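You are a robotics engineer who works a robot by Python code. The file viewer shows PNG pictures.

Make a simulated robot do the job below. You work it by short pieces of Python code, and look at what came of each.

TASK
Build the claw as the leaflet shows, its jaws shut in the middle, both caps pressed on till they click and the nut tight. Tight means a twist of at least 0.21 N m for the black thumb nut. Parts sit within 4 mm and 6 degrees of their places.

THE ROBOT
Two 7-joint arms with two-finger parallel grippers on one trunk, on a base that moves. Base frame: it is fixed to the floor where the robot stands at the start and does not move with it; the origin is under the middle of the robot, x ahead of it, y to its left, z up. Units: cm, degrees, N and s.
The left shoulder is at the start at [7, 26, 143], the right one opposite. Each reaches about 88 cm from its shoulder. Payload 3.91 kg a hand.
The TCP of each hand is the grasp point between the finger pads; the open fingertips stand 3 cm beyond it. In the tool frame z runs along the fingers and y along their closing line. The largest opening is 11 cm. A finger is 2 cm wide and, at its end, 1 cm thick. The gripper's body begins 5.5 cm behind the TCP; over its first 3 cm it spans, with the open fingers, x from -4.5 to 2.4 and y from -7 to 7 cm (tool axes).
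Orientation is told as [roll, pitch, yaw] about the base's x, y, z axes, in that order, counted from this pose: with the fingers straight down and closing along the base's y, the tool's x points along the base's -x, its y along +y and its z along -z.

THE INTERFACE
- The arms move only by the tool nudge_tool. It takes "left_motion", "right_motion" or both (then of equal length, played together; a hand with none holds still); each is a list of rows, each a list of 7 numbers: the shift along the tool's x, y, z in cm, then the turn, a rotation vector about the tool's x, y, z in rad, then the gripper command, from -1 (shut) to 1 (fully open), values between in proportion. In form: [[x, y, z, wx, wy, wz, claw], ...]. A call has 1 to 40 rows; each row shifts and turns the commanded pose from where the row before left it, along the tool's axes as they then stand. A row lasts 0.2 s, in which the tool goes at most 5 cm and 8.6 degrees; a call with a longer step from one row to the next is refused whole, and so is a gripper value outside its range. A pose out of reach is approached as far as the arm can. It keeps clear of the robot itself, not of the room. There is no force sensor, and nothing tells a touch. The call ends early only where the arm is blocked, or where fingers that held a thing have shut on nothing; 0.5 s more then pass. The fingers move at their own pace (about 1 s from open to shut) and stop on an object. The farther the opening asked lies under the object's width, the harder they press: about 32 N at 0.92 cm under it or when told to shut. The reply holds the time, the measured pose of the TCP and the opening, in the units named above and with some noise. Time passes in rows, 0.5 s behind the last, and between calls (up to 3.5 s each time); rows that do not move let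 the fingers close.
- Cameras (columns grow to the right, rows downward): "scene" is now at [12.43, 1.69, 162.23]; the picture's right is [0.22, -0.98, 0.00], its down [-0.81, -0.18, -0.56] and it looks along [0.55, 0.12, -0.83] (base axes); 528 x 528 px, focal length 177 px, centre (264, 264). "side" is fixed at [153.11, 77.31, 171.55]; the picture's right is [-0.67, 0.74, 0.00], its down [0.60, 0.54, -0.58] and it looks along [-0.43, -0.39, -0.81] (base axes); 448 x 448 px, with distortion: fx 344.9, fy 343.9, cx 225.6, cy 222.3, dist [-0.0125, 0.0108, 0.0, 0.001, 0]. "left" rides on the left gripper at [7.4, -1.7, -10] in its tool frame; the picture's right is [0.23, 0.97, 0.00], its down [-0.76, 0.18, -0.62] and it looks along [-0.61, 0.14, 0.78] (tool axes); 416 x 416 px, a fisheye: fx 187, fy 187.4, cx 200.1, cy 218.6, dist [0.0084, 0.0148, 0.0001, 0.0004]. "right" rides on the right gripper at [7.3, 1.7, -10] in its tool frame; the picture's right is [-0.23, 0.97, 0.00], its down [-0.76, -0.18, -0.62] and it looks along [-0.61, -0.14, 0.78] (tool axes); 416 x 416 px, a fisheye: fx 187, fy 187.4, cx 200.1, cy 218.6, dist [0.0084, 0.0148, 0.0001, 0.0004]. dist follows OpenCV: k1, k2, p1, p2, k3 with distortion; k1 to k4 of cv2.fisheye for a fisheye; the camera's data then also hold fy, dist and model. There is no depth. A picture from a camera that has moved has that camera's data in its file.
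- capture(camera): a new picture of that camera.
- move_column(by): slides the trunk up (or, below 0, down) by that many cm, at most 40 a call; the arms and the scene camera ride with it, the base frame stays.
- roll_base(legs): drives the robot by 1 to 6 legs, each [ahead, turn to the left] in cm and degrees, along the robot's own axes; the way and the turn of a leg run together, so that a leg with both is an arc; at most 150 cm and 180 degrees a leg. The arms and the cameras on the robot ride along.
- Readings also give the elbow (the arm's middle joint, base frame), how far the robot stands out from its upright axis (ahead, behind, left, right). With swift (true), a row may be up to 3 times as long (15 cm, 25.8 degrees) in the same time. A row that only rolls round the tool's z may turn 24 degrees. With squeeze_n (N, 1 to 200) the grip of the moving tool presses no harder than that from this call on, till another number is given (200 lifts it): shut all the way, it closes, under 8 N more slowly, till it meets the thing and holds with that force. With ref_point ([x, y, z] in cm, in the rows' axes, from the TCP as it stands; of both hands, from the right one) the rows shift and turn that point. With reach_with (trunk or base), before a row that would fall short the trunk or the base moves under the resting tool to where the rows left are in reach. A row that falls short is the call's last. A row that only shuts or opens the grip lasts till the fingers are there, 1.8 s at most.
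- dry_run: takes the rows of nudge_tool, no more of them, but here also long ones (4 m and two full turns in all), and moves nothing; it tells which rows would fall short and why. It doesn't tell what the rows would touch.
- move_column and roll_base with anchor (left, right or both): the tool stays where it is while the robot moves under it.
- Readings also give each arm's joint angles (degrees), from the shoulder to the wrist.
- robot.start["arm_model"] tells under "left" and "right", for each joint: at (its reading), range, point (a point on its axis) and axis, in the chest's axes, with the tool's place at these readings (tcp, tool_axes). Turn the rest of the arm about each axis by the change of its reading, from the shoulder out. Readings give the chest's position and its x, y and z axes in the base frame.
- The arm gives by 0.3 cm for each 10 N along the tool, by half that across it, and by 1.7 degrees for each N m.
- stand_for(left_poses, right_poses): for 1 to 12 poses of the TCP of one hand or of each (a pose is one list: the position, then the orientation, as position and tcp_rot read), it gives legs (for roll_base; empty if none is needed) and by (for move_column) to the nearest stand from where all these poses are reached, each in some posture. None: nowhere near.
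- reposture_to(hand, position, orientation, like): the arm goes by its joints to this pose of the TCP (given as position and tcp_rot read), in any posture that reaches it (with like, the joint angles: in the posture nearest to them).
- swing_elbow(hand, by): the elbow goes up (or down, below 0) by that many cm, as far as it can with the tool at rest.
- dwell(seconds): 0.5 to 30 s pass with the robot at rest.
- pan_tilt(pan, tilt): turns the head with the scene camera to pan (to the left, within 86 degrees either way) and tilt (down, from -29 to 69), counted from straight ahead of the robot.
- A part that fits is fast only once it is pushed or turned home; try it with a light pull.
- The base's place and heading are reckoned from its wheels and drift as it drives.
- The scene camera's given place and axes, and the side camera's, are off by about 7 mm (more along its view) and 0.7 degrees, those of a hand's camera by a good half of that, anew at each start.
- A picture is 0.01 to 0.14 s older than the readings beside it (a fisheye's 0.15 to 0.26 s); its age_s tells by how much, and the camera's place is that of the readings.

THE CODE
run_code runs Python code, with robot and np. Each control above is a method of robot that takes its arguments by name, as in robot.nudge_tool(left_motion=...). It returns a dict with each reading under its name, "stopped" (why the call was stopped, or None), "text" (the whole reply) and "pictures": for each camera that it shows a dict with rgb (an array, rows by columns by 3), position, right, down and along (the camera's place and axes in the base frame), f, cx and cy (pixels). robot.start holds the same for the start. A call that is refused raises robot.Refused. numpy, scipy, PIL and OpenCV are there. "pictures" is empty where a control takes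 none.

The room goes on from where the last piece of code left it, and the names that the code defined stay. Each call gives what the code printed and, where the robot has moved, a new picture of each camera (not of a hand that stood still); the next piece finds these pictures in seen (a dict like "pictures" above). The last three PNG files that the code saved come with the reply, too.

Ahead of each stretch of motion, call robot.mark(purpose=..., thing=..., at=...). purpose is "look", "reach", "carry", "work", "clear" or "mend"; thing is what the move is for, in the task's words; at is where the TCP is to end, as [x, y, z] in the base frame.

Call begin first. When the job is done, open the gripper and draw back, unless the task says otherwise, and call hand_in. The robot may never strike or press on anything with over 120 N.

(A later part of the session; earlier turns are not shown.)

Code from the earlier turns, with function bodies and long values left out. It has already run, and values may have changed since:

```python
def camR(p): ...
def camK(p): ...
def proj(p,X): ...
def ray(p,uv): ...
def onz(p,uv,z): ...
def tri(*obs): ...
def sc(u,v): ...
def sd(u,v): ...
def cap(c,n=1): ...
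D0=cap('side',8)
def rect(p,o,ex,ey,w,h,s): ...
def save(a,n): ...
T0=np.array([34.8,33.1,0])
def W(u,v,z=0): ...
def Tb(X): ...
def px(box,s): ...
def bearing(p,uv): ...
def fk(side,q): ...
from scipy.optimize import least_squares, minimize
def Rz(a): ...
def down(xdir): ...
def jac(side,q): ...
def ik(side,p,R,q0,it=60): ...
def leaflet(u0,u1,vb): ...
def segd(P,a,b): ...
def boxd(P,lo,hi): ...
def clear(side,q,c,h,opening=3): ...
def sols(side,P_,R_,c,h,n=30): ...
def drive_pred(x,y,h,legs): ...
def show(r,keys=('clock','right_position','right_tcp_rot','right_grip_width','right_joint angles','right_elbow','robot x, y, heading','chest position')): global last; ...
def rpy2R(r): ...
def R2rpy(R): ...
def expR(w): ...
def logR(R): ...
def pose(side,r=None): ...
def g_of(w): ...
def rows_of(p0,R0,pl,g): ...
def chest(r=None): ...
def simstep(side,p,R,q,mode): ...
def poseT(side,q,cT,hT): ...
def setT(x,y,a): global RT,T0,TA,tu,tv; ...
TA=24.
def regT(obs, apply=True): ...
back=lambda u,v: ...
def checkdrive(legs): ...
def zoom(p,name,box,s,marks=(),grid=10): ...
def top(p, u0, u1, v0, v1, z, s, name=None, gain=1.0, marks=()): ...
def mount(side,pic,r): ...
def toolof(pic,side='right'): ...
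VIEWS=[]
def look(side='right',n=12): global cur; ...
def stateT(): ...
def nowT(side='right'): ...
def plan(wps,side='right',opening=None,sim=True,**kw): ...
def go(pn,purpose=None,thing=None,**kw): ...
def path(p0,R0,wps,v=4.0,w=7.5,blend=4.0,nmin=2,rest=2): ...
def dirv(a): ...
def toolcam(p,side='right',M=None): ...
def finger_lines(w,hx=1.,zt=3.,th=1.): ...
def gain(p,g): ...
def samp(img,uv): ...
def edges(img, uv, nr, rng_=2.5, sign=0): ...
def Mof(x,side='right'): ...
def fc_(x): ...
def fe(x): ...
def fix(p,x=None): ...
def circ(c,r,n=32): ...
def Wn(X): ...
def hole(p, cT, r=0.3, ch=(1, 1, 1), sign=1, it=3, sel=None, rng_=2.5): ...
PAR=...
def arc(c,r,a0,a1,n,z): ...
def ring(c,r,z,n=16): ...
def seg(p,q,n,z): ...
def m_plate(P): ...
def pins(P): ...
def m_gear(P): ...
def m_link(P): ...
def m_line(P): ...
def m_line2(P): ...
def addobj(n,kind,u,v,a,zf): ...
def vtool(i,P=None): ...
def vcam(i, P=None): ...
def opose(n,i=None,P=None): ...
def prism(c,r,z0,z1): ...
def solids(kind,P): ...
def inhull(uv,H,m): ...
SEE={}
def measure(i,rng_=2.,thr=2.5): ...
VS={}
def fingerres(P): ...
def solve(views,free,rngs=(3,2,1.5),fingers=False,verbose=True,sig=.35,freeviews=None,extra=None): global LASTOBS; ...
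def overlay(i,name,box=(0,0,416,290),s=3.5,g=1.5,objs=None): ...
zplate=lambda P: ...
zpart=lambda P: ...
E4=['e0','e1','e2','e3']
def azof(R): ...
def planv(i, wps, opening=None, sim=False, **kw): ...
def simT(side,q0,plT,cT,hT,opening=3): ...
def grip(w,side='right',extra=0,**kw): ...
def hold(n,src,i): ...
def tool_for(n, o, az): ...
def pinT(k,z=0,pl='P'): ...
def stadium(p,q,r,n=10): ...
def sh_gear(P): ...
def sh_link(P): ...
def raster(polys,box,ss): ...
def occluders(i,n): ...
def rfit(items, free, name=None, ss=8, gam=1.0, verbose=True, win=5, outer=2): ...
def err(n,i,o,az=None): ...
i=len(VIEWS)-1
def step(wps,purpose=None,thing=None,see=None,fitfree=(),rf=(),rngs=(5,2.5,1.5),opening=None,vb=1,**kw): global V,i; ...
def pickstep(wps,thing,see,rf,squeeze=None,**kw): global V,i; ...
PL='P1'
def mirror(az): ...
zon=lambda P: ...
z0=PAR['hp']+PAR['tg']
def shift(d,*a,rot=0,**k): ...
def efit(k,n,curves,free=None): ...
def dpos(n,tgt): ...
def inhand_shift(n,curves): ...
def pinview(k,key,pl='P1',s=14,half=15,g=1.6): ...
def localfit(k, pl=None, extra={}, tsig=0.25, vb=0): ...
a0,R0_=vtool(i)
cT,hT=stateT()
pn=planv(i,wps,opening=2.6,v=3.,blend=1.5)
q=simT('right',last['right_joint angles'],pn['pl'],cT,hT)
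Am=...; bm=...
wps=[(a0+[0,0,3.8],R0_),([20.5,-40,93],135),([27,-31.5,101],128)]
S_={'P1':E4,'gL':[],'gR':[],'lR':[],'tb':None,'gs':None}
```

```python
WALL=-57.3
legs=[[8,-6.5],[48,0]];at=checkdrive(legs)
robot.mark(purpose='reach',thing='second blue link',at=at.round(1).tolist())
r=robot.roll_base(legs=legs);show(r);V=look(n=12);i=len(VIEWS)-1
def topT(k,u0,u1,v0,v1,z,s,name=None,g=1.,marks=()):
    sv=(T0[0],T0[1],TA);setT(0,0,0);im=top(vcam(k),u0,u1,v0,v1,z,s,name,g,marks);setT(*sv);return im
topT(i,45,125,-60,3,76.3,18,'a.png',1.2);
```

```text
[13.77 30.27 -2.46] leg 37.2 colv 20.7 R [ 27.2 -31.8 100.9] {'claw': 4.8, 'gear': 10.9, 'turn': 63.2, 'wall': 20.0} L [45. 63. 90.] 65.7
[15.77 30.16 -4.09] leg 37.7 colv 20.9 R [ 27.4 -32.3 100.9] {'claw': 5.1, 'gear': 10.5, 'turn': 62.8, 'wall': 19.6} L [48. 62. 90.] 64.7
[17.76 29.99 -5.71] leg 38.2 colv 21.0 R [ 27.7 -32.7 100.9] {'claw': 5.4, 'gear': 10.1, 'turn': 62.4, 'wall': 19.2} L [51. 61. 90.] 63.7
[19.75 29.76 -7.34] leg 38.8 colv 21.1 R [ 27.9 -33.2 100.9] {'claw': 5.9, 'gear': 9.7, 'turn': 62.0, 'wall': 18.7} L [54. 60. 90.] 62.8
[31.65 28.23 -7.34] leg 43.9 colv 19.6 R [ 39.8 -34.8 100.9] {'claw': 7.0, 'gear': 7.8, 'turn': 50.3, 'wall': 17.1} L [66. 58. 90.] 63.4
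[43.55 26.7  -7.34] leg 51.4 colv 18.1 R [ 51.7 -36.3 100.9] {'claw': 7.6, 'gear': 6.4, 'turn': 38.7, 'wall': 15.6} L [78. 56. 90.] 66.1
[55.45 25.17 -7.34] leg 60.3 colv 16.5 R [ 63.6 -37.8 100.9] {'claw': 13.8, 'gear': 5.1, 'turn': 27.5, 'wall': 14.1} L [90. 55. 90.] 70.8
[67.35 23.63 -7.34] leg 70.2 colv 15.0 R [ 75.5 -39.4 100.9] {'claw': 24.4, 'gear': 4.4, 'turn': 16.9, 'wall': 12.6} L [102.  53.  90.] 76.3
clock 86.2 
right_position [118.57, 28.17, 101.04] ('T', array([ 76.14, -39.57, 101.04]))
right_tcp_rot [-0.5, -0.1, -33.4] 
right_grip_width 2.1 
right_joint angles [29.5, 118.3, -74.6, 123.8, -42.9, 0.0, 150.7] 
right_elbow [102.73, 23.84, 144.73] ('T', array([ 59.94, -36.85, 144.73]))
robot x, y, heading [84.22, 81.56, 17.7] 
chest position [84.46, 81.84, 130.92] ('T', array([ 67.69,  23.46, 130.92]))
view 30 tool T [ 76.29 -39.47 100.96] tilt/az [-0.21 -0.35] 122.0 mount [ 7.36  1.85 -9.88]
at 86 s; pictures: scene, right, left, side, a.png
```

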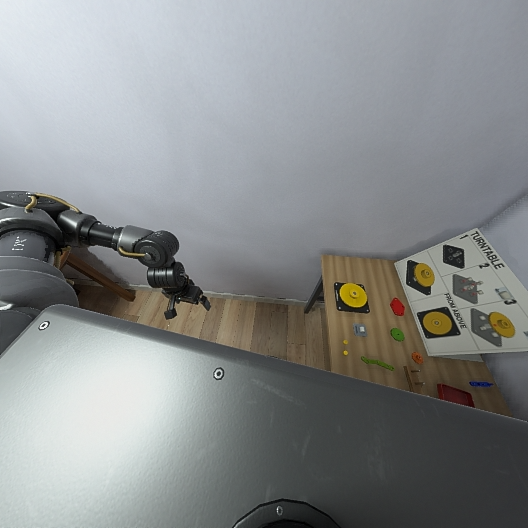

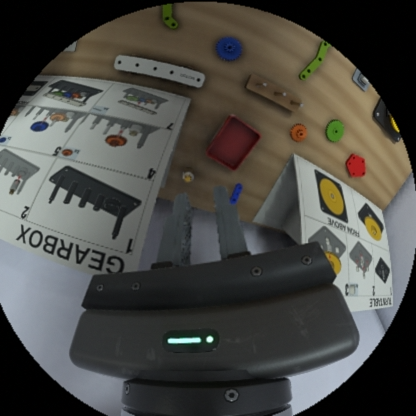

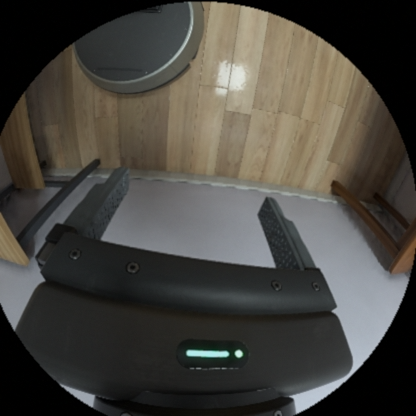

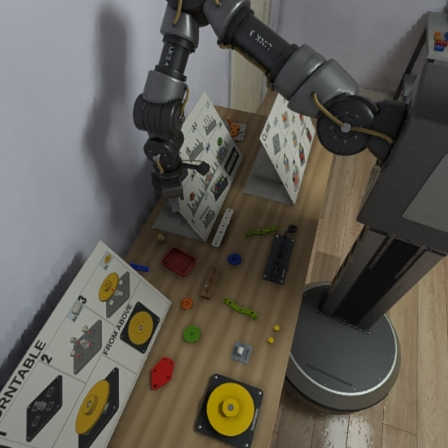

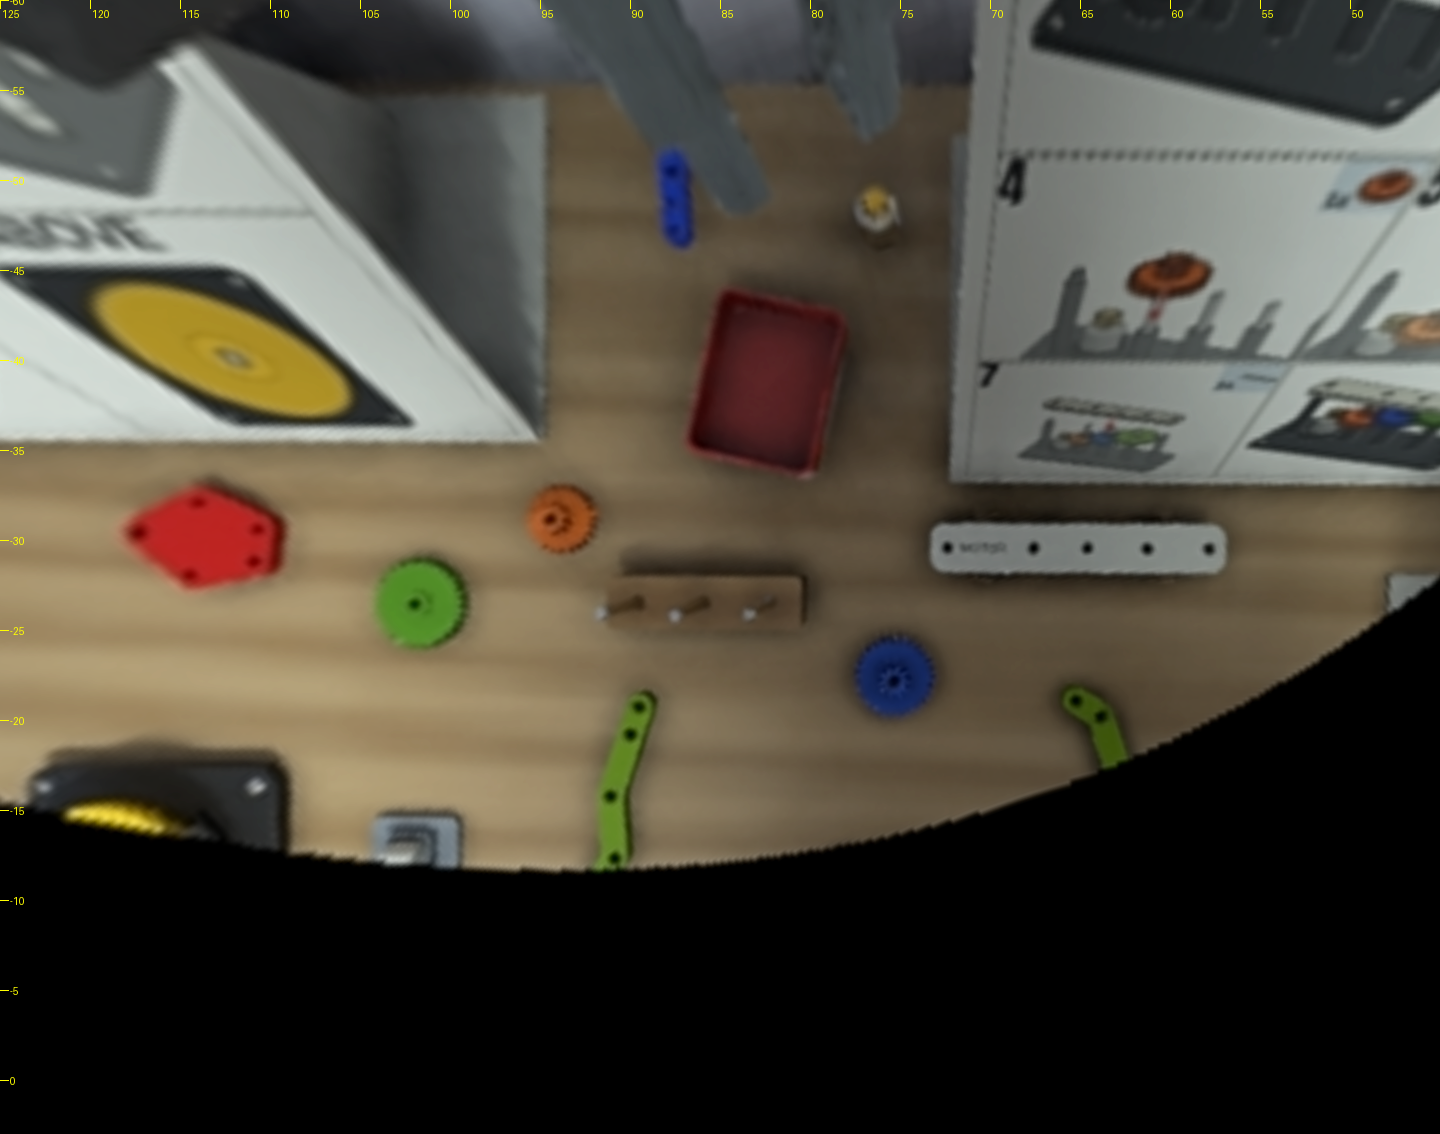

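```python
OB={'claw':leaflet(5.6,47.8,-8.8),'gear':leaflet(30,72.2,-33.2),'turn':leaflet(94.7,136.7,-35.6)};WALL=-57.6
Ds=cap('side',6);cT,hT=stateT();q=last['right_joint angles'];p_,R_,pts,ax=fk('right',q);pts=pts@Rz(hT).T+cT;ax=ax@Rz(hT).T
# side camera in this table frame, from leaflet corners
ob=[((511,229),[30,-48.3,102.2]),((375,439),[72.2,-48.3,102.2]),((515,604),[72.2,-33.2,76.3]),((428,757),[94.8,-35.6,76.3]),((252,601),[94.8,-50.7,102.2]),((723,169),[5.6,-23.9,102.2]),((648,347),[47.8,-23.9,102.2]),((736,511),[47.8,-8.8,76.3])]
def sidecam(x,p=Ds):
    c_=dict(p);R_=expR(x[3:])@Rz(24).T@camR(D0);c_['position']=Rz(24).T@(D0['position']-[34.8,33.1,0])+x[:3];c_['right'],c_['down'],c_['along']=R_.T;return c_
s=least_squares(lambda x:np.concatenate([proj(sidecam(x),X)-sd(*uv) for uv,X in ob]),np.zeros(6));XS=s.x;print(s.x,s.fun)
cs=sidecam(XS);mk=[]
for j,r_,hl in[(5,3.8,4),(4,4.3,4.3)]:
    a=ax[j];e1=np.cross(a,[0,0,1]);e1/=np.linalg.norm(e1);e2=np.cross(a,e1);t=np.linspace(0,2*np.pi,40)[:,None]
    for sg in(-1,1): mk.append(proj(cs,pts[j]+sg*hl*a+r_*(np.cos(t)*e1+np.sin(t)*e2)))
zoom(gain(cs,1.5),'a.png',(110,60,230,220),7,mk)
addobj('l2','link',87.25,-47.0,-84,zpart);SEE[i]={'l2':[]};rfit([(i,'l2')],['l2'])
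o,_=opose('l2');azl=PAR['l2_a']+180;tgl=o+3.3*dirv(PAR['l2_a']);tgl[2]=79.05
wps=[([83.5,-42,94],108),(tgl+[0,0,3.4],azl)]
planv(i,wps+[(tgl,azl)],opening=2.6,v=3,blend=2,sim=True);print(tgl)
```

```text
[ 2.19 -1.22 -0.36  0.01  0.01 -0.  ] [-0.55 -0.44  0.41  0.82 -0.02  0.56  0.5  -0.87 -0.56 -0.64 -0.41 -0.47  0.44  0.25  0.16  0.95]
rfit l2_u=87.348 l2_v=-47.183 l2_a=-86.049 rms 3.48
 sim 14 [ 27.  77. -69.  65. -47.   5. 156.] el [ 73. -40. 121.] {'claw': 25.7, 'gear': 4.3, 'turn': 1.5, 'wall': 1.6} lim 8 
[ 87.57 -50.48  79.05]
at 86 s; pictures: a.png
```

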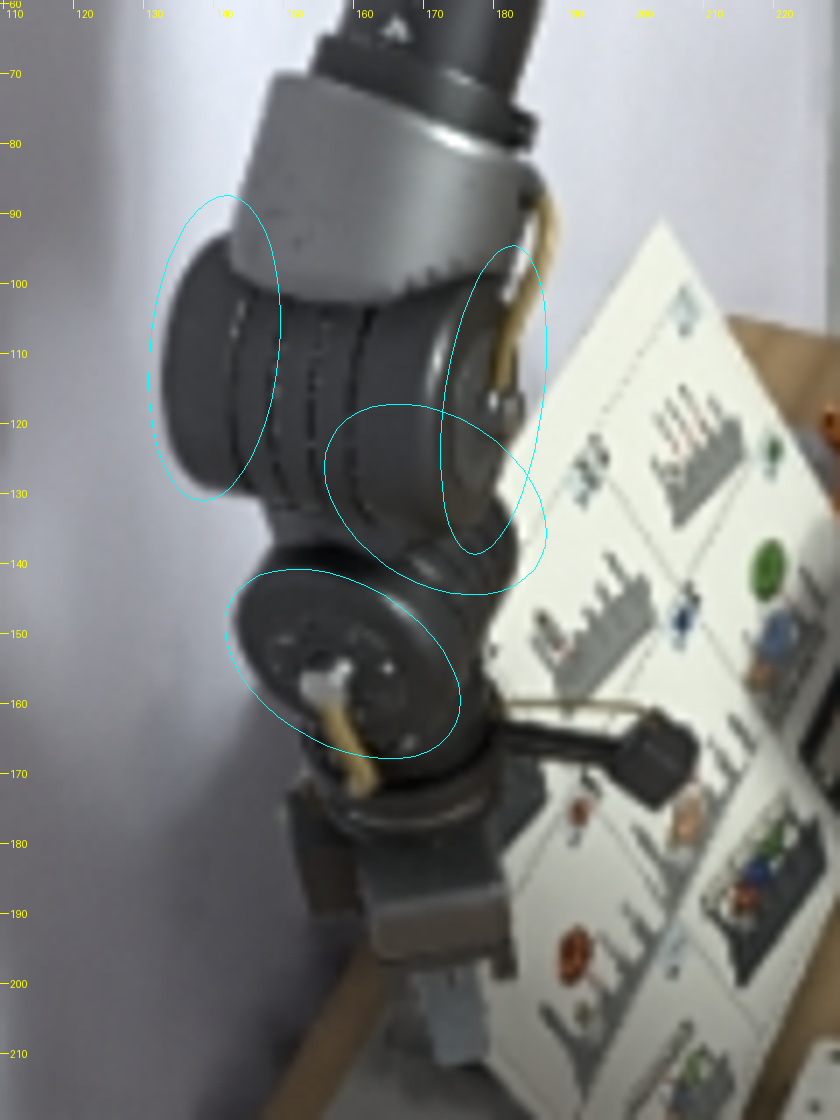

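```python
addobj('ts','line',94.8,-45,-90,lambda P:P['zT']+.2);addobj('tb2','line2',85,-55.5,0,lambda P:P['zT'])
step(wps,'reach','second blue link',see={'l2':[]},opening=2.6,v=3,blend=2)
rfit([(i,'l2')],['l2'],'b.png');overlay(i,'a.png',(0,0,416,290),3.5,objs=['l2','ts','tb2']);
```

```text
clock 88.8 
right_position [133.28, 23.17, 82.29] ('T', array([ 87.39, -50.28,  82.29]))
right_grip_width 2.56 
right_joint angles [27.1, 80.9, -66.9, 70.9, -50.1, 4.0, 158.8] 
right_elbow [114.91, 25.59, 123.4] ('T', array([ 71.73, -40.37, 123.4 ]))
chest position [84.3, 81.74, 130.93] ('T', array([ 67.5 ,  23.44, 130.93]))
target [ 87.57 -50.48  82.45]
view 31 tool T [ 87.44 -50.31  82.32] tilt/az [-0.04 -0.29] 93.77 mount [ 7.33  1.76 -9.97]
fit-cmd [0.0, 0.0, 0.0] [-0.  0. -0.]
rfit l2_u=87.305 l2_v=-47.281 l2_a=-85.160 rms 5.40
at 89 s; pictures: scene, right, side, b.png, a.png
```

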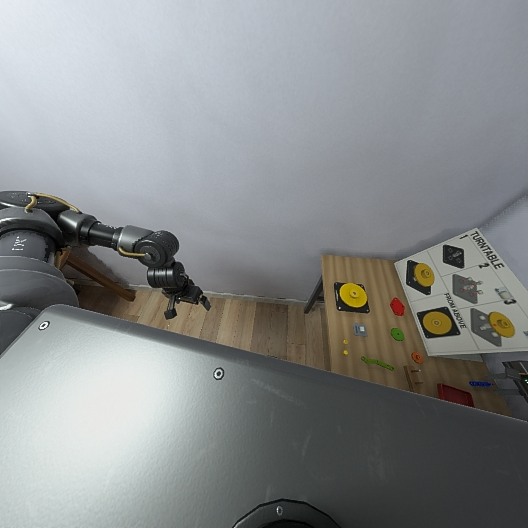

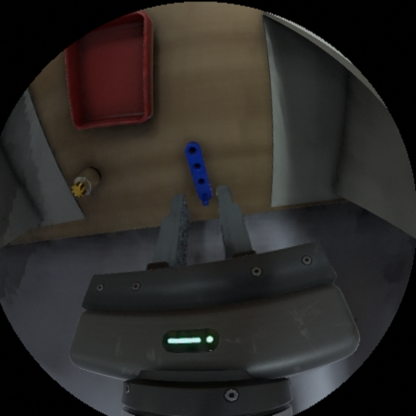

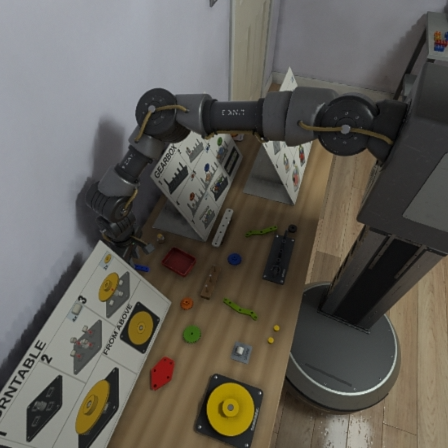

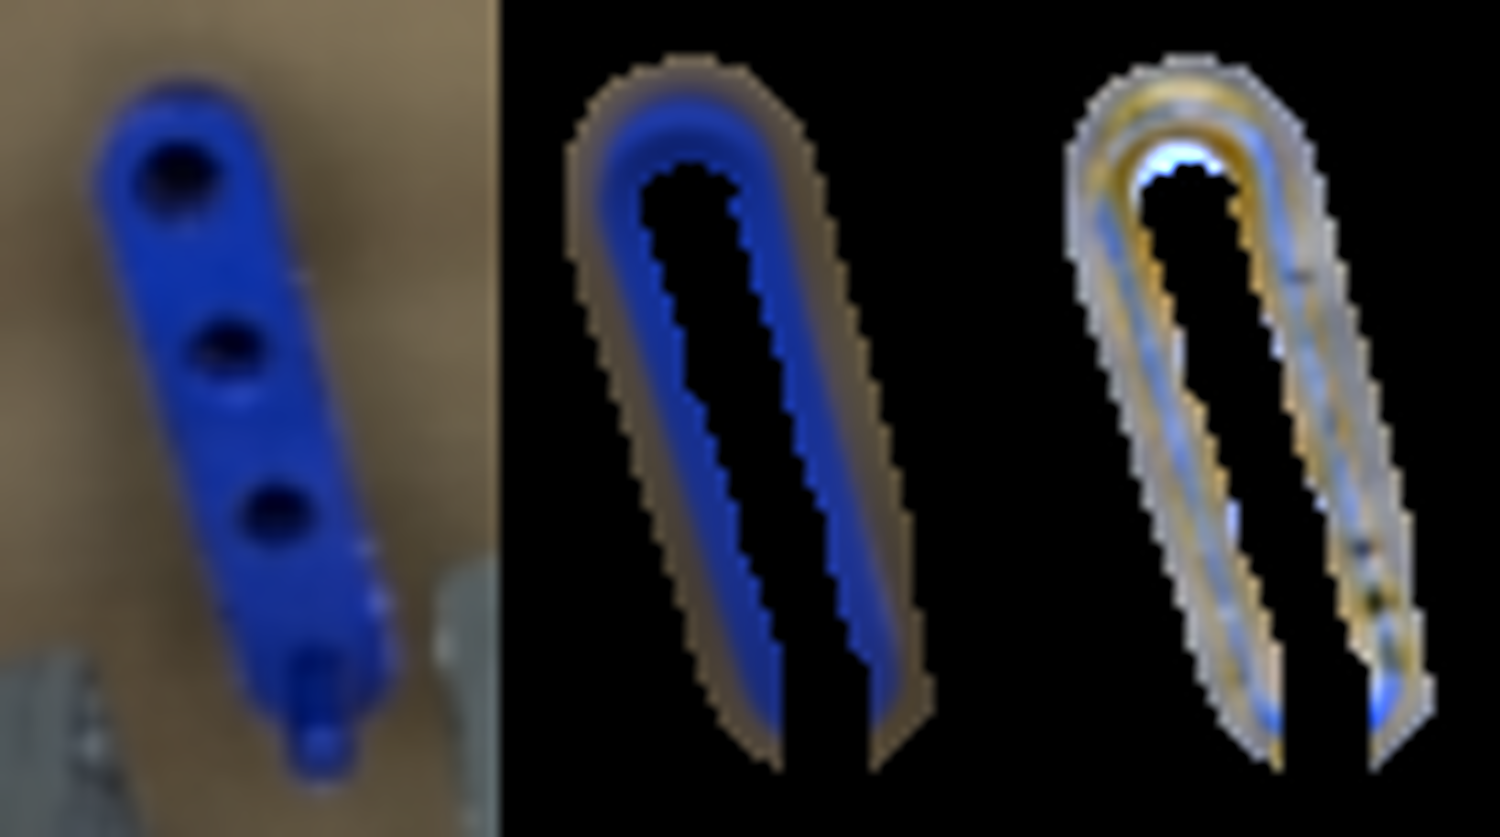

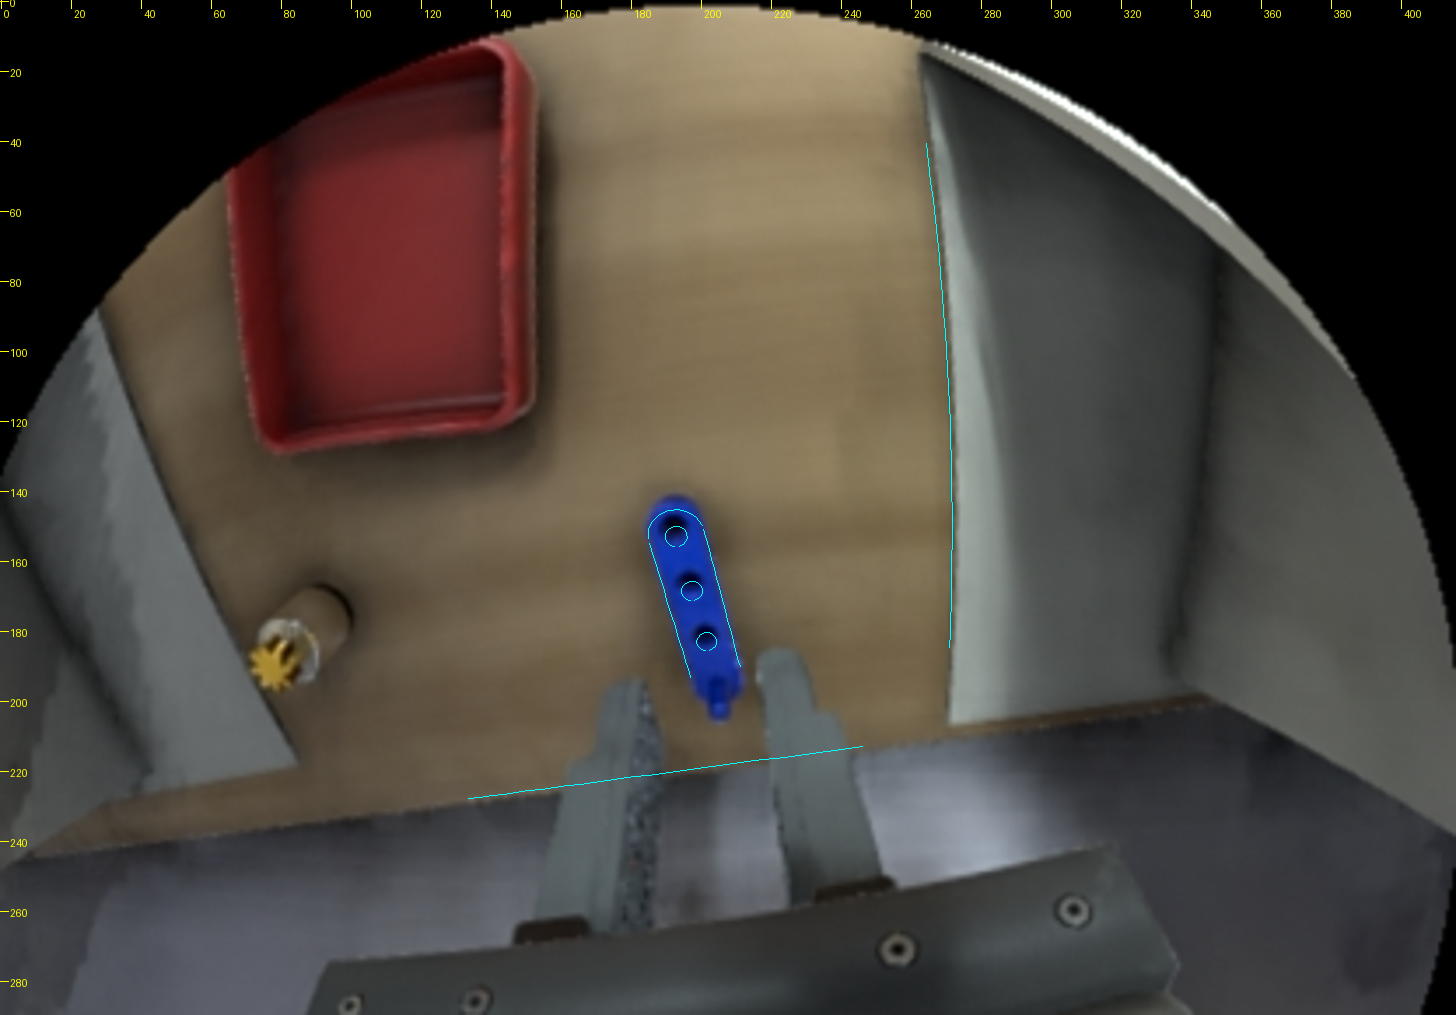

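```python
for k in range(6): PAR['v%d_%d'%(i,k)]*=.3
PAR['l2_u']-=.1;PAR['l2_v']+=.37;SEE[i]={'l2':None};solve([i],['l2'],rngs=(3,2,1.5),verbose=2);print(vtool(i)[0])
o,_=opose('l2');azl=PAR['l2_a']+180;tgl=o+3.5*dirv(PAR['l2_a']);tgl[2]=79.05;print(tgl,azl)
planv(i,[(tgl,azl)],sim=True);i31=i
addobj('l2b','link',PAR['l2_u'],PAR['l2_v'],PAR['l2_a'],zpart)
pickstep([(tgl,azl)],'second blue link',{'l2b':[]},[],v=1.5)
SEE[i]={'l2b':None};solve([i],['l2b'],rngs=(4,2,1.5),verbose=2);hold('h2','l2b',i);overlay(i,'a.png',(140,120,260,240),8);
```

```text
l2_u=87.170(0.124) l2_v=-46.841(0.123) l2_a=-85.516(0.369)
v 31 [ 0.   -0.    0.02  0.13  0.04  0.  ]  l2.h0:16,-0.36/0.19 l2.h1:16,0.08/0.28 l2.h2:16,-0.14/0.27 l2.s0:16,0.13/0.11 l2.s1:16,0.08/0.16 l2.e:9,0.18/0.24
rms 0.286
[ 87.44 -50.31  82.34]
[ 87.44 -50.33  79.05] 94.48422532455633
 sim 4 [ 26.  77. -68.  65. -48.   5. 156.] el [ 73. -40. 121.] {'claw': 26.8, 'gear': 8.8, 'turn': 1.7, 'wall': 1.8} lim 15 
clock 90.2 
right_position [133.2, 22.87, 79.02] ('T', array([ 87.19, -50.51,  79.02]))
right_grip_width 2.56 
right_joint angles [26.0, 76.6, -67.6, 64.3, -48.1, 5.3, 155.6] 
right_elbow [115.67, 26.48, 120.96] ('T', array([ 72.8 , -39.88, 120.96]))
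chest position [84.3, 81.74, 130.93] ('T', array([ 67.5 ,  23.44, 130.93]))
target [ 87.44 -50.33  79.05]
clock 91.0 
right_position [133.21, 22.86, 79.01] ('T', array([ 87.2 , -50.53,  79.01]))
right_grip_width 1.29 
view 32 tool T [ 87.46 -50.57  79.03] tilt/az [-0.07  0.33] 94.81 mount [ 7.27  1.95 -9.99]
fit-cmd [0.016, -0.244, -0.022] [0.33 0.07 0.33]
l2b_u=87.167(0.122) l2b_v=-46.974(0.121) l2b_a=-85.488(0.403)
v 32 [ 0.    0.    0.01  0.02 -0.   -0.  ]  l2b.h0:16,-0.55/0.28 l2b.h1:16,-0.39/0.20 l2b.h2:16,-0.15/0.35 l2b.s0:8,0.12/0.08 l2b.s1:8,0.36/0.11 l2b.e:9,-0.08/0.36
rms 0.39
held [ 3.59 -0.01 -2.5 ] 179.70022579295193 [-0.04  0.36  0.  ]
at 91 s; pictures: scene, right, side, a.png
```

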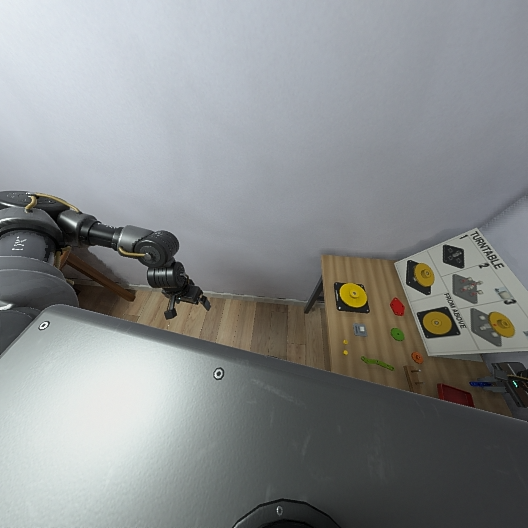

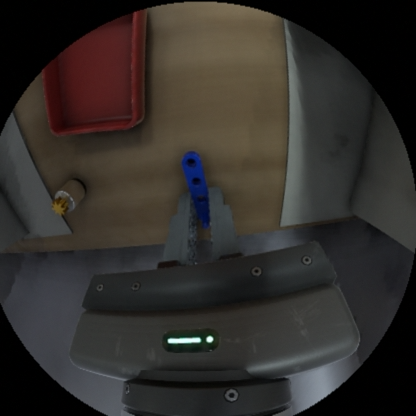

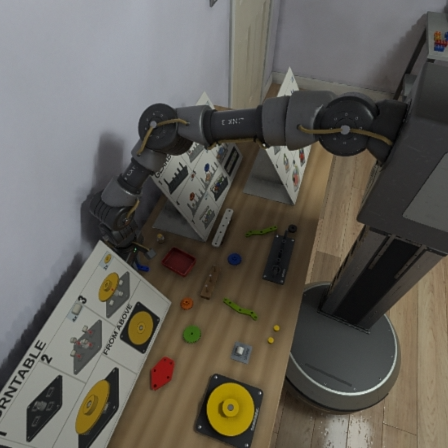

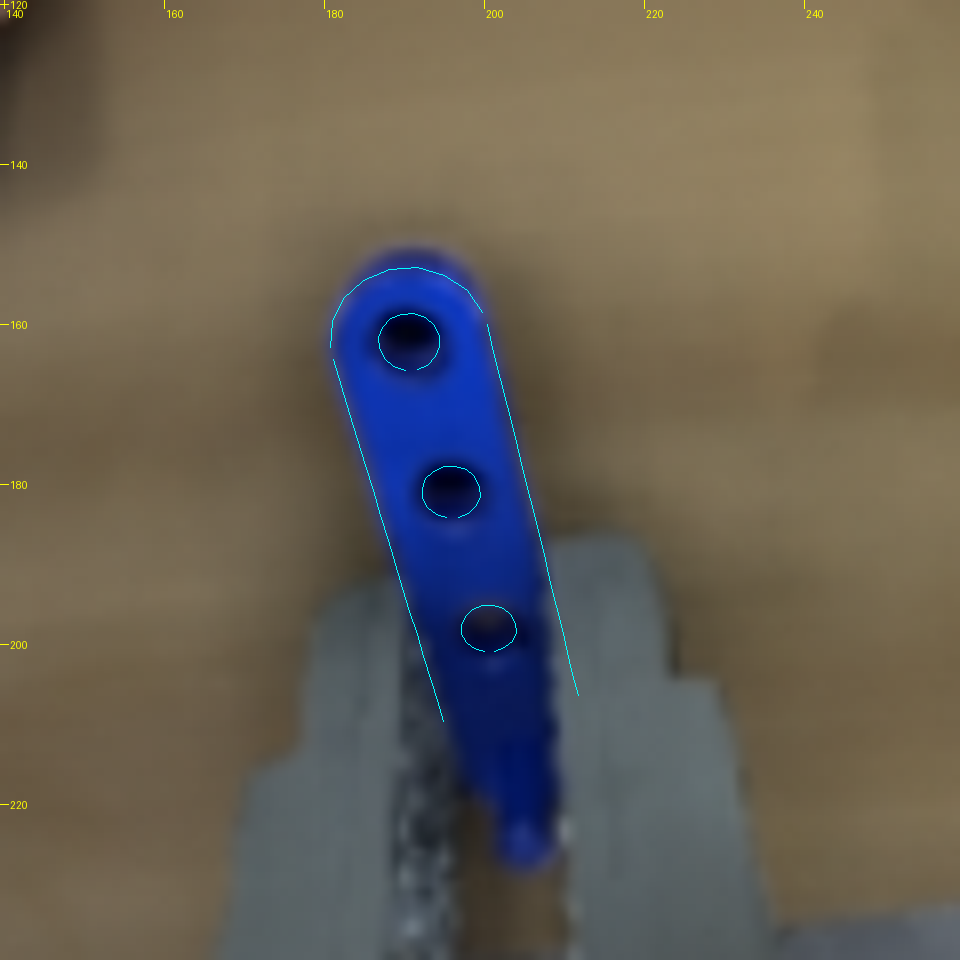

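```python
PAR['h2_a']=180.;a0,R0_=vtool(i);cT,hT=stateT()
wps=[(a0+[0,.3,3.2],R0_),([84,-42,90],150),([80,-38.5,97],235),([76,-38.5,101],325)]
pn=planv(i,wps,v=2.5,w=8.3,blend=1.);q=simT('right',last['right_joint angles'],pn['pl'],cT,hT)
def seq(q,c2,h,legs_):
    for nm,w_ in legs_:
        p,R=poseT('right',q,c2,h);print(nm,end='');q=simT('right',q,path(p,R,[(a,down(b)) for a,b in w_],v=3.5,blend=3,rest=0),c2,h)
    return q
for back in(-27,-20,-34):
    x,y,h=drive_pred(cT[0],cT[1],hT,[[back,0]]);c2=np.array([x,y,cT[2]]);print('stand',c2,h,poseT('right',q,c2,h)[0])
    seq(q,c2,h,[('linkL',[([25,-36,101],370),([15,-43,90],405),([13.9,-46.9,80],412)]),
     ('jawB',[([16,-42,90],50),([27,-35,101],0),([52,-33,101],-100),([60,-20,92],-190),([60.5,-15.5,79],-230)]),
     ('jawR',[([60,-20,92],-190),([52,-33,101],-100),([27,-35,101],0),([20,-42,90],65),([21.5,-46,81],77)]),
     ('jawA',[([20,-42,90],65),([27,-35,101],30),([52,-33,101],-30),([85,-20,92],-100),([90.6,-17.5,79],-107)]),
     ('jawL',[([85,-20,92],-100),([52,-33,101],0),([27,-35,101],70),([15,-43,90],110),([12.6,-46.7,81],113.4)])])
```

```text
sim 33 [ 20. 120. -72. 126. -35.  -0. -51.] el [ 62. -37. 147.] {'claw': 27.1, 'gear': 3.1, 'turn': 1.6, 'wall': 1.5} lim 15 
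stand [ 40.69  26.72 130.93] -6.959633712475984 [ 49.2  -35.23 101.  ]
linkL sim 17 [  68.  118. -147.   82.  -18.   13. -172.] el [ 25. -32. 134.] {'claw': 6.6, 'gear': 2.0, 'turn': 40.2, 'wall': 6.2} lim 0 ERR
jawB sim 41 [ 19.  66. -65. 119. -61. -40. 169.] el [ 48. -34. 114.] {'claw': 0.4, 'gear': 3.9, 'turn': 35.7, 'wall': 7.4} lim 0 ERR
jawR sim 44 [  -1.   79. -141.   63.   51.    7. -153.] el [ 38. -36. 122.] {'claw': 0.6, 'gear': 2.5, 'turn': 35.9, 'wall': 6.1} lim 0 
jawA sim 32 [-66. 147.   8. 104. -14.   4.  70.] el [ 72. -24. 141.] {'claw': 5.2, 'gear': 2.5, 'turn': 20.8, 'wall': 6.8} lim 0 ERR
jawL sim 34 [ -19.   54. -147.   74.  -84. -115.  -45.] el [ 31. -28. 110.] {'claw': -4.5, 'gear': 4.0, 'turn': 20.4, 'wall': -9.8} lim 0 ERR
stand [ 47.64  25.88 130.93] -6.959633712475984 [ 56.15 -36.08 101.  ]
linkL sim 19 [  68.  122. -147.   81.  -20.   13. -172.] el [ 29. -31. 135.] {'claw': 7.1, 'gear': 0.3, 'turn': 33.5, 'wall': 6.2} lim 0 ERR
jawB sim 42 [ 23.  72. -86. 126. -41. -46. 164.] el [ 53. -36. 118.] {'claw': 0.4, 'gear': 1.2, 'turn': 35.7, 'wall': 7.0} lim 0 ERR
jawR sim 44 [-57.  40.  69.  40. -72. -16.  88.] el [ 26. -24. 115.] {'claw': 0.6, 'gear': 1.2, 'turn': 35.9, 'wall': 6.1} lim 0 ERR
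jawA sim 32 [  32.    7. -147.    2.  -84.  115.    5.] el [69. -6. 98.] {'claw': -2.8, 'gear': -5.2, 'turn': 13.7, 'wall': -7.3} lim 0 ERR
jawL sim 44 [ -66.   19. -147.    2.  -84.  115. -172.] el [ 16.  -7. 119.] {'claw': -4.7, 'gear': -5.4, 'turn': 13.3, 'wall': -6.8} lim 0 ERR
stand [ 33.75  27.57 130.93] -6.959633712475984 [ 42.25 -34.38 101.  ]
linkL sim 16 [  71.  114. -147.   81.  -19.   13. -172.] el [ 19. -32. 133.] {'claw': 6.0, 'gear': 3.6, 'turn': 46.7, 'wall': 6.3} lim 0 ERR
jawB sim 41 [ 29.  61. -64. 110. -68. -35. 169.] el [ 45. -32. 113.] {'claw': 0.4, 'gear': 5.2, 'turn': 35.7, 'wall': 7.4} lim 0 
jawR sim 44 [  29.   88. -147.   73.   29.   12. -165.] el [ 32. -36. 127.] {'claw': 0.6, 'gear': 2.5, 'turn': 35.9, 'wall': 6.1} lim 0 
jawA sim 32 [-66. 147.  11.  98. -15.   8.  69.] el [ 65. -23. 141.] {'claw': 5.2, 'gear': 2.5, 'turn': 22.0, 'wall': 6.8} lim 0 ERR
jawL sim 35 [  -3.   55.  147.   38.   77.  -47. -143.] el [ 30. -31. 111.] {'claw': 4.5, 'gear': 4.0, 'turn': 21.2, 'wall': -2.6} lim 0 ERR
at 91 s; pictures: none, as the robot has not moved
```

```python
pn=planv(i,wps,v=2.5,w=8.3,blend=1.,rest=0);go(pn,'carry','second blue link')
legs=[[-55,0]];at=checkdrive(legs)
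if not last['stopped'] and last['right_grip_width']>1.1:
    robot.mark(purpose='carry',thing='second blue link',at=at.round(1).tolist())
    r=robot.roll_base(legs=legs);show(r);V=look(n=12);i=len(VIEWS)-1
    SEE[i]={'P1':E4,'gL':[],'gR':[],'lR':[],'h2':[],'tb':None,'gs':None,'st':None}
    overlay(i,'a.png',(0,0,416,290),3.5)
```

```text
clock 97.7 
right_position [117.84, 29.28, 100.9] ('T', array([ 75.94, -38.25, 100.9 ]))
right_grip_width 1.29 
right_joint angles [21.4, 120.0, -72.9, 126.2, -35.8, -1.1, -50.6] 
right_elbow [104.65, 24.88, 146.4] ('T', array([ 62.12, -36.71, 146.4 ]))
chest position [84.34, 81.74, 130.95] ('T', array([ 67.54,  23.42, 130.95]))
target [ 76.  -38.5 101. ]
[53.89 25.09 -6.96] leg 58.9 colv 16.4 R [ 62.2 -36.7 100.9] {'claw': 15.3, 'gear': 6.0, 'turn': 26.2, 'wall': 11.7} L [88. 55. 90.] 69.7
[40.24 26.75 -6.96] leg 48.9 colv 18.0 R [ 48.6 -35.1 100.9] {'claw': 6.8, 'gear': 7.4, 'turn': 39.4, 'wall': 13.4} L [74. 57. 90.] 64.8
[26.59 28.42 -6.96] leg 41.0 colv 19.7 R [ 34.9 -33.4 100.9] {'claw': 5.3, 'gear': 8.9, 'turn': 52.9, 'wall': 15.0} L [61. 58. 90.] 62.5
[12.94 30.09 -6.96] leg 36.8 colv 21.4 R [ 21.3 -31.7 100.9] {'claw': 4.4, 'gear': 10.7, 'turn': 66.5, 'wall': 16.7} L [47. 60. 90.] 62.9
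clock 100.7 
right_position [65.64, 12.75, 100.9] ('T', array([ 21.62, -31.36, 100.9 ]))
right_tcp_rot [0.0, 0.4, 170.0] 
right_grip_width 1.29 
right_joint angles [21.5, 120.1, -72.9, 126.3, -35.7, -1.1, -50.5] 
right_elbow [52.42, 8.65, 146.51] ('T', array([  7.9 , -29.54, 146.51]))
robot x, y, heading [31.77, 64.96, 18.2] 
chest position [31.47, 65.03, 130.93] ('T', array([ 12.53,  30.43, 130.93]))
view 33 tool T [ 21.6  -31.35 100.83] tilt/az [ 0.29 -0.15] -34.8 mount [ 7.33  1.74 -9.88]
at 101 s; pictures: scene, right, left, side, a.png
```

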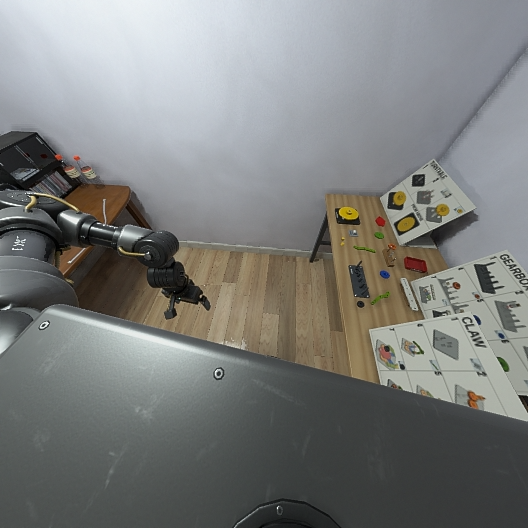

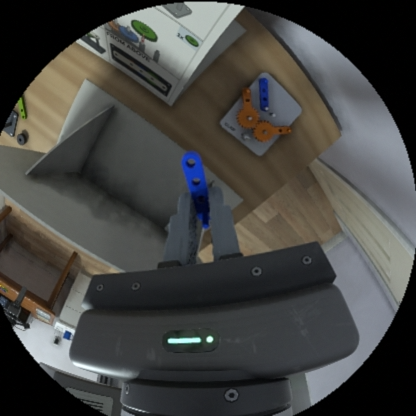

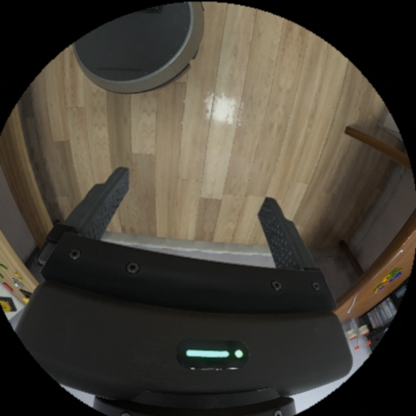

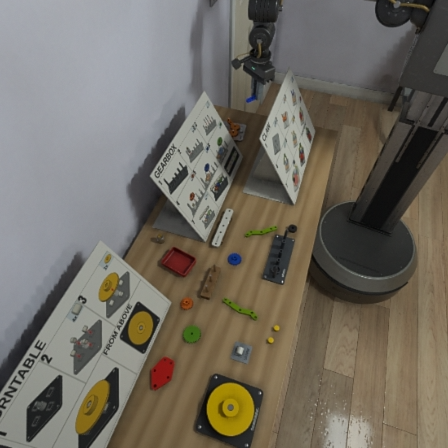

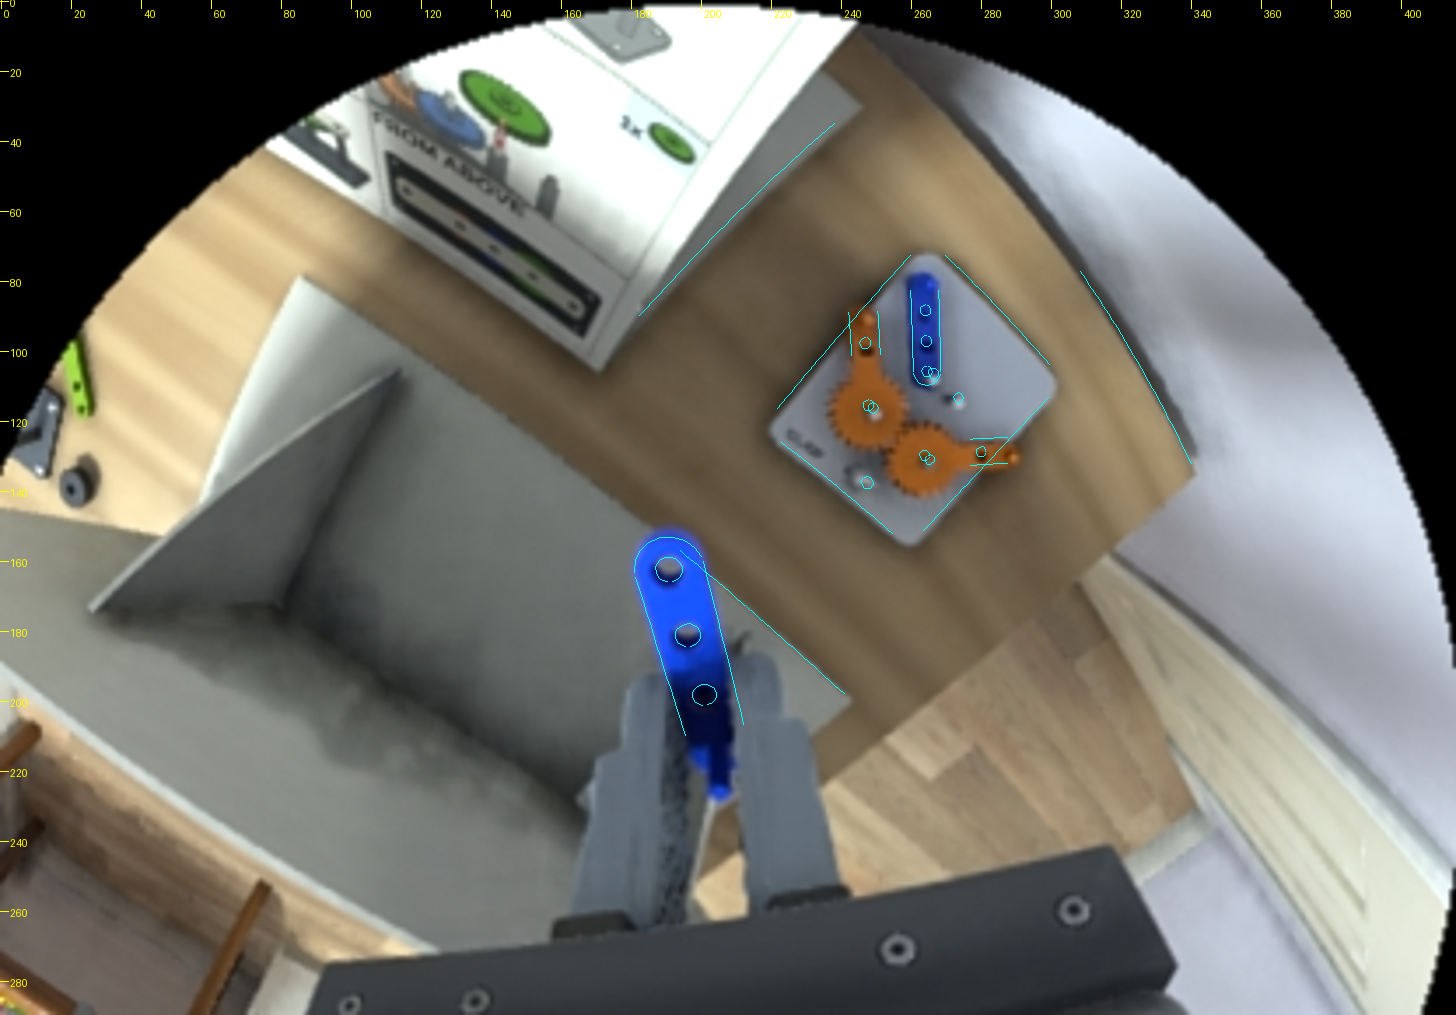

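```python
def rereg(k,rngs=(6,3,1.5)):
    VS[k]=(2,2,.08,.15,.15,2);solve([k],[],rngs=rngs)
    a,R=vtool(k);ab,Rb=toolof(VIEWS[k],VIEWS[k]['side']);ta=azof(Rb)-azof(R);ta=(ta+180)%360-180;t0=ab-Rz(ta)@a;print('T',T0[:2],TA,'->',t0[:2],ta);setT(t0[0],t0[1],ta)
rereg(i)
azL=PAR['gL_a'];t1=tool_for('h2',pinT('LL',z0+.45,PL),azL)
wps=[([17,-38,96],0),(t1[0]+[0,0,2.5],t1[1]),t1]
planv(i,wps,v=2.5,blend=1.5,sim=True);print(t1[0])
```

```text
v 33 [ 0.43 -0.37  0.37  0.35 -0.05 -0.55] 
rms 0.181
T [32.86 32.15] 24.80209488253052 -> [32.13 31.98] 25.353257235925867
 sim 17 [  12.   92.  -95.   74.   -8.   18. -151.] el [ 13. -34. 129.] {'claw': 4.4, 'gear': 5.5, 'turn': 65.9, 'wall': 5.0} lim 19 
[ 13.85 -46.9   82.08]
at 101 s; pictures: none, as the robot has not moved
```

```python
PAR['v%d_2'%i]=.1
S_={'P1':None,'gL':['h2','s0','s1'],'gR':['h2','s0','s1'],'lR':[],'h2':[],'st':None,'tb':None,'gs':None}
step(wps,'carry','second blue link',see=S_,v=2.3,blend=1.2,rngs=(8,3,1.5));localfit(i,vb=2)
for n in('gL','gR','lR'): rfit([(i,n)],[n],outer=1)
efit(i,'h2',['h0','h1','h2','e'],['h2_u','h2_v']);err('h2',i,pinT('LL',z0,PL));overlay(i,'a.png',(70,30,310,250),6);
```

```text
clock 104.3 
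right_position [64.86, -4.47, 82.1] ('T', array([ 13.97, -46.95,  82.1 ]))
right_grip_width 1.29 
right_joint angles [9.5, 92.7, -92.8, 75.0, -6.9, 17.4, -151.2] 
right_elbow [58.78, 6.7, 129.6] ('T', array([ 13.26, -34.26, 129.6 ]))
chest position [31.99, 65.03, 130.97] ('T', array([ 14.03,  29.93, 130.97]))
target [ 13.85 -46.9   82.08]
view 34 tool T [ 14.1  -46.93  82.22] tilt/az [ 0.09 -0.19] 52.0 mount [  7.43   1.82 -10.07]

v 34 [-0.59  0.3  -0.05  0.12 -0.    0.12] 
rms 0.41
fit-cmd [-0.336, 0.271, 0.087] [-0.38  0.1   0.28]

v 34 [-0.62  0.33 -0.06 -0.02 -0.29  0.13]  P1.e0:24,0.01/0.16 P1.e1:22,0.15/0.12 P1.e2:14,-0.10/0.05 P1.e3:21,0.08/0.11 P1.GR:16,-0.33/0.51 P1.GL:16,-0.34/0.43 P1.LR:16,-0.65/0.15 P1.S:14,-0.04/0.78
rms 0.426
rfit gL_u=14.645 gL_v=-40.788 gL_a=-128.190 rms 3.81
rfit gR_u=18.668 gR_v=-40.406 gR_a=-40.928 rms 4.36
rfit lR_u=17.915 lR_v=-43.917 lR_a=-41.582 rms 2.90
h2_u=3.605(0.007) h2_v=0.028(0.007)
v 34 [-0.62  0.33 -0.06 -0.02 -0.29  0.13]  h2.h0:16,-0.39/0.24 h2.h1:16,-0.33/0.21 h2.h2:16,-0.16/0.43 h2.e:9,0.46/0.42
rms 0.441
ERR h2 [-0.399, 0.321, 0.507] yaw -127.88 tilt [-0.19  0.52]
at 104 s; pictures: scene, right, side, a.png
```

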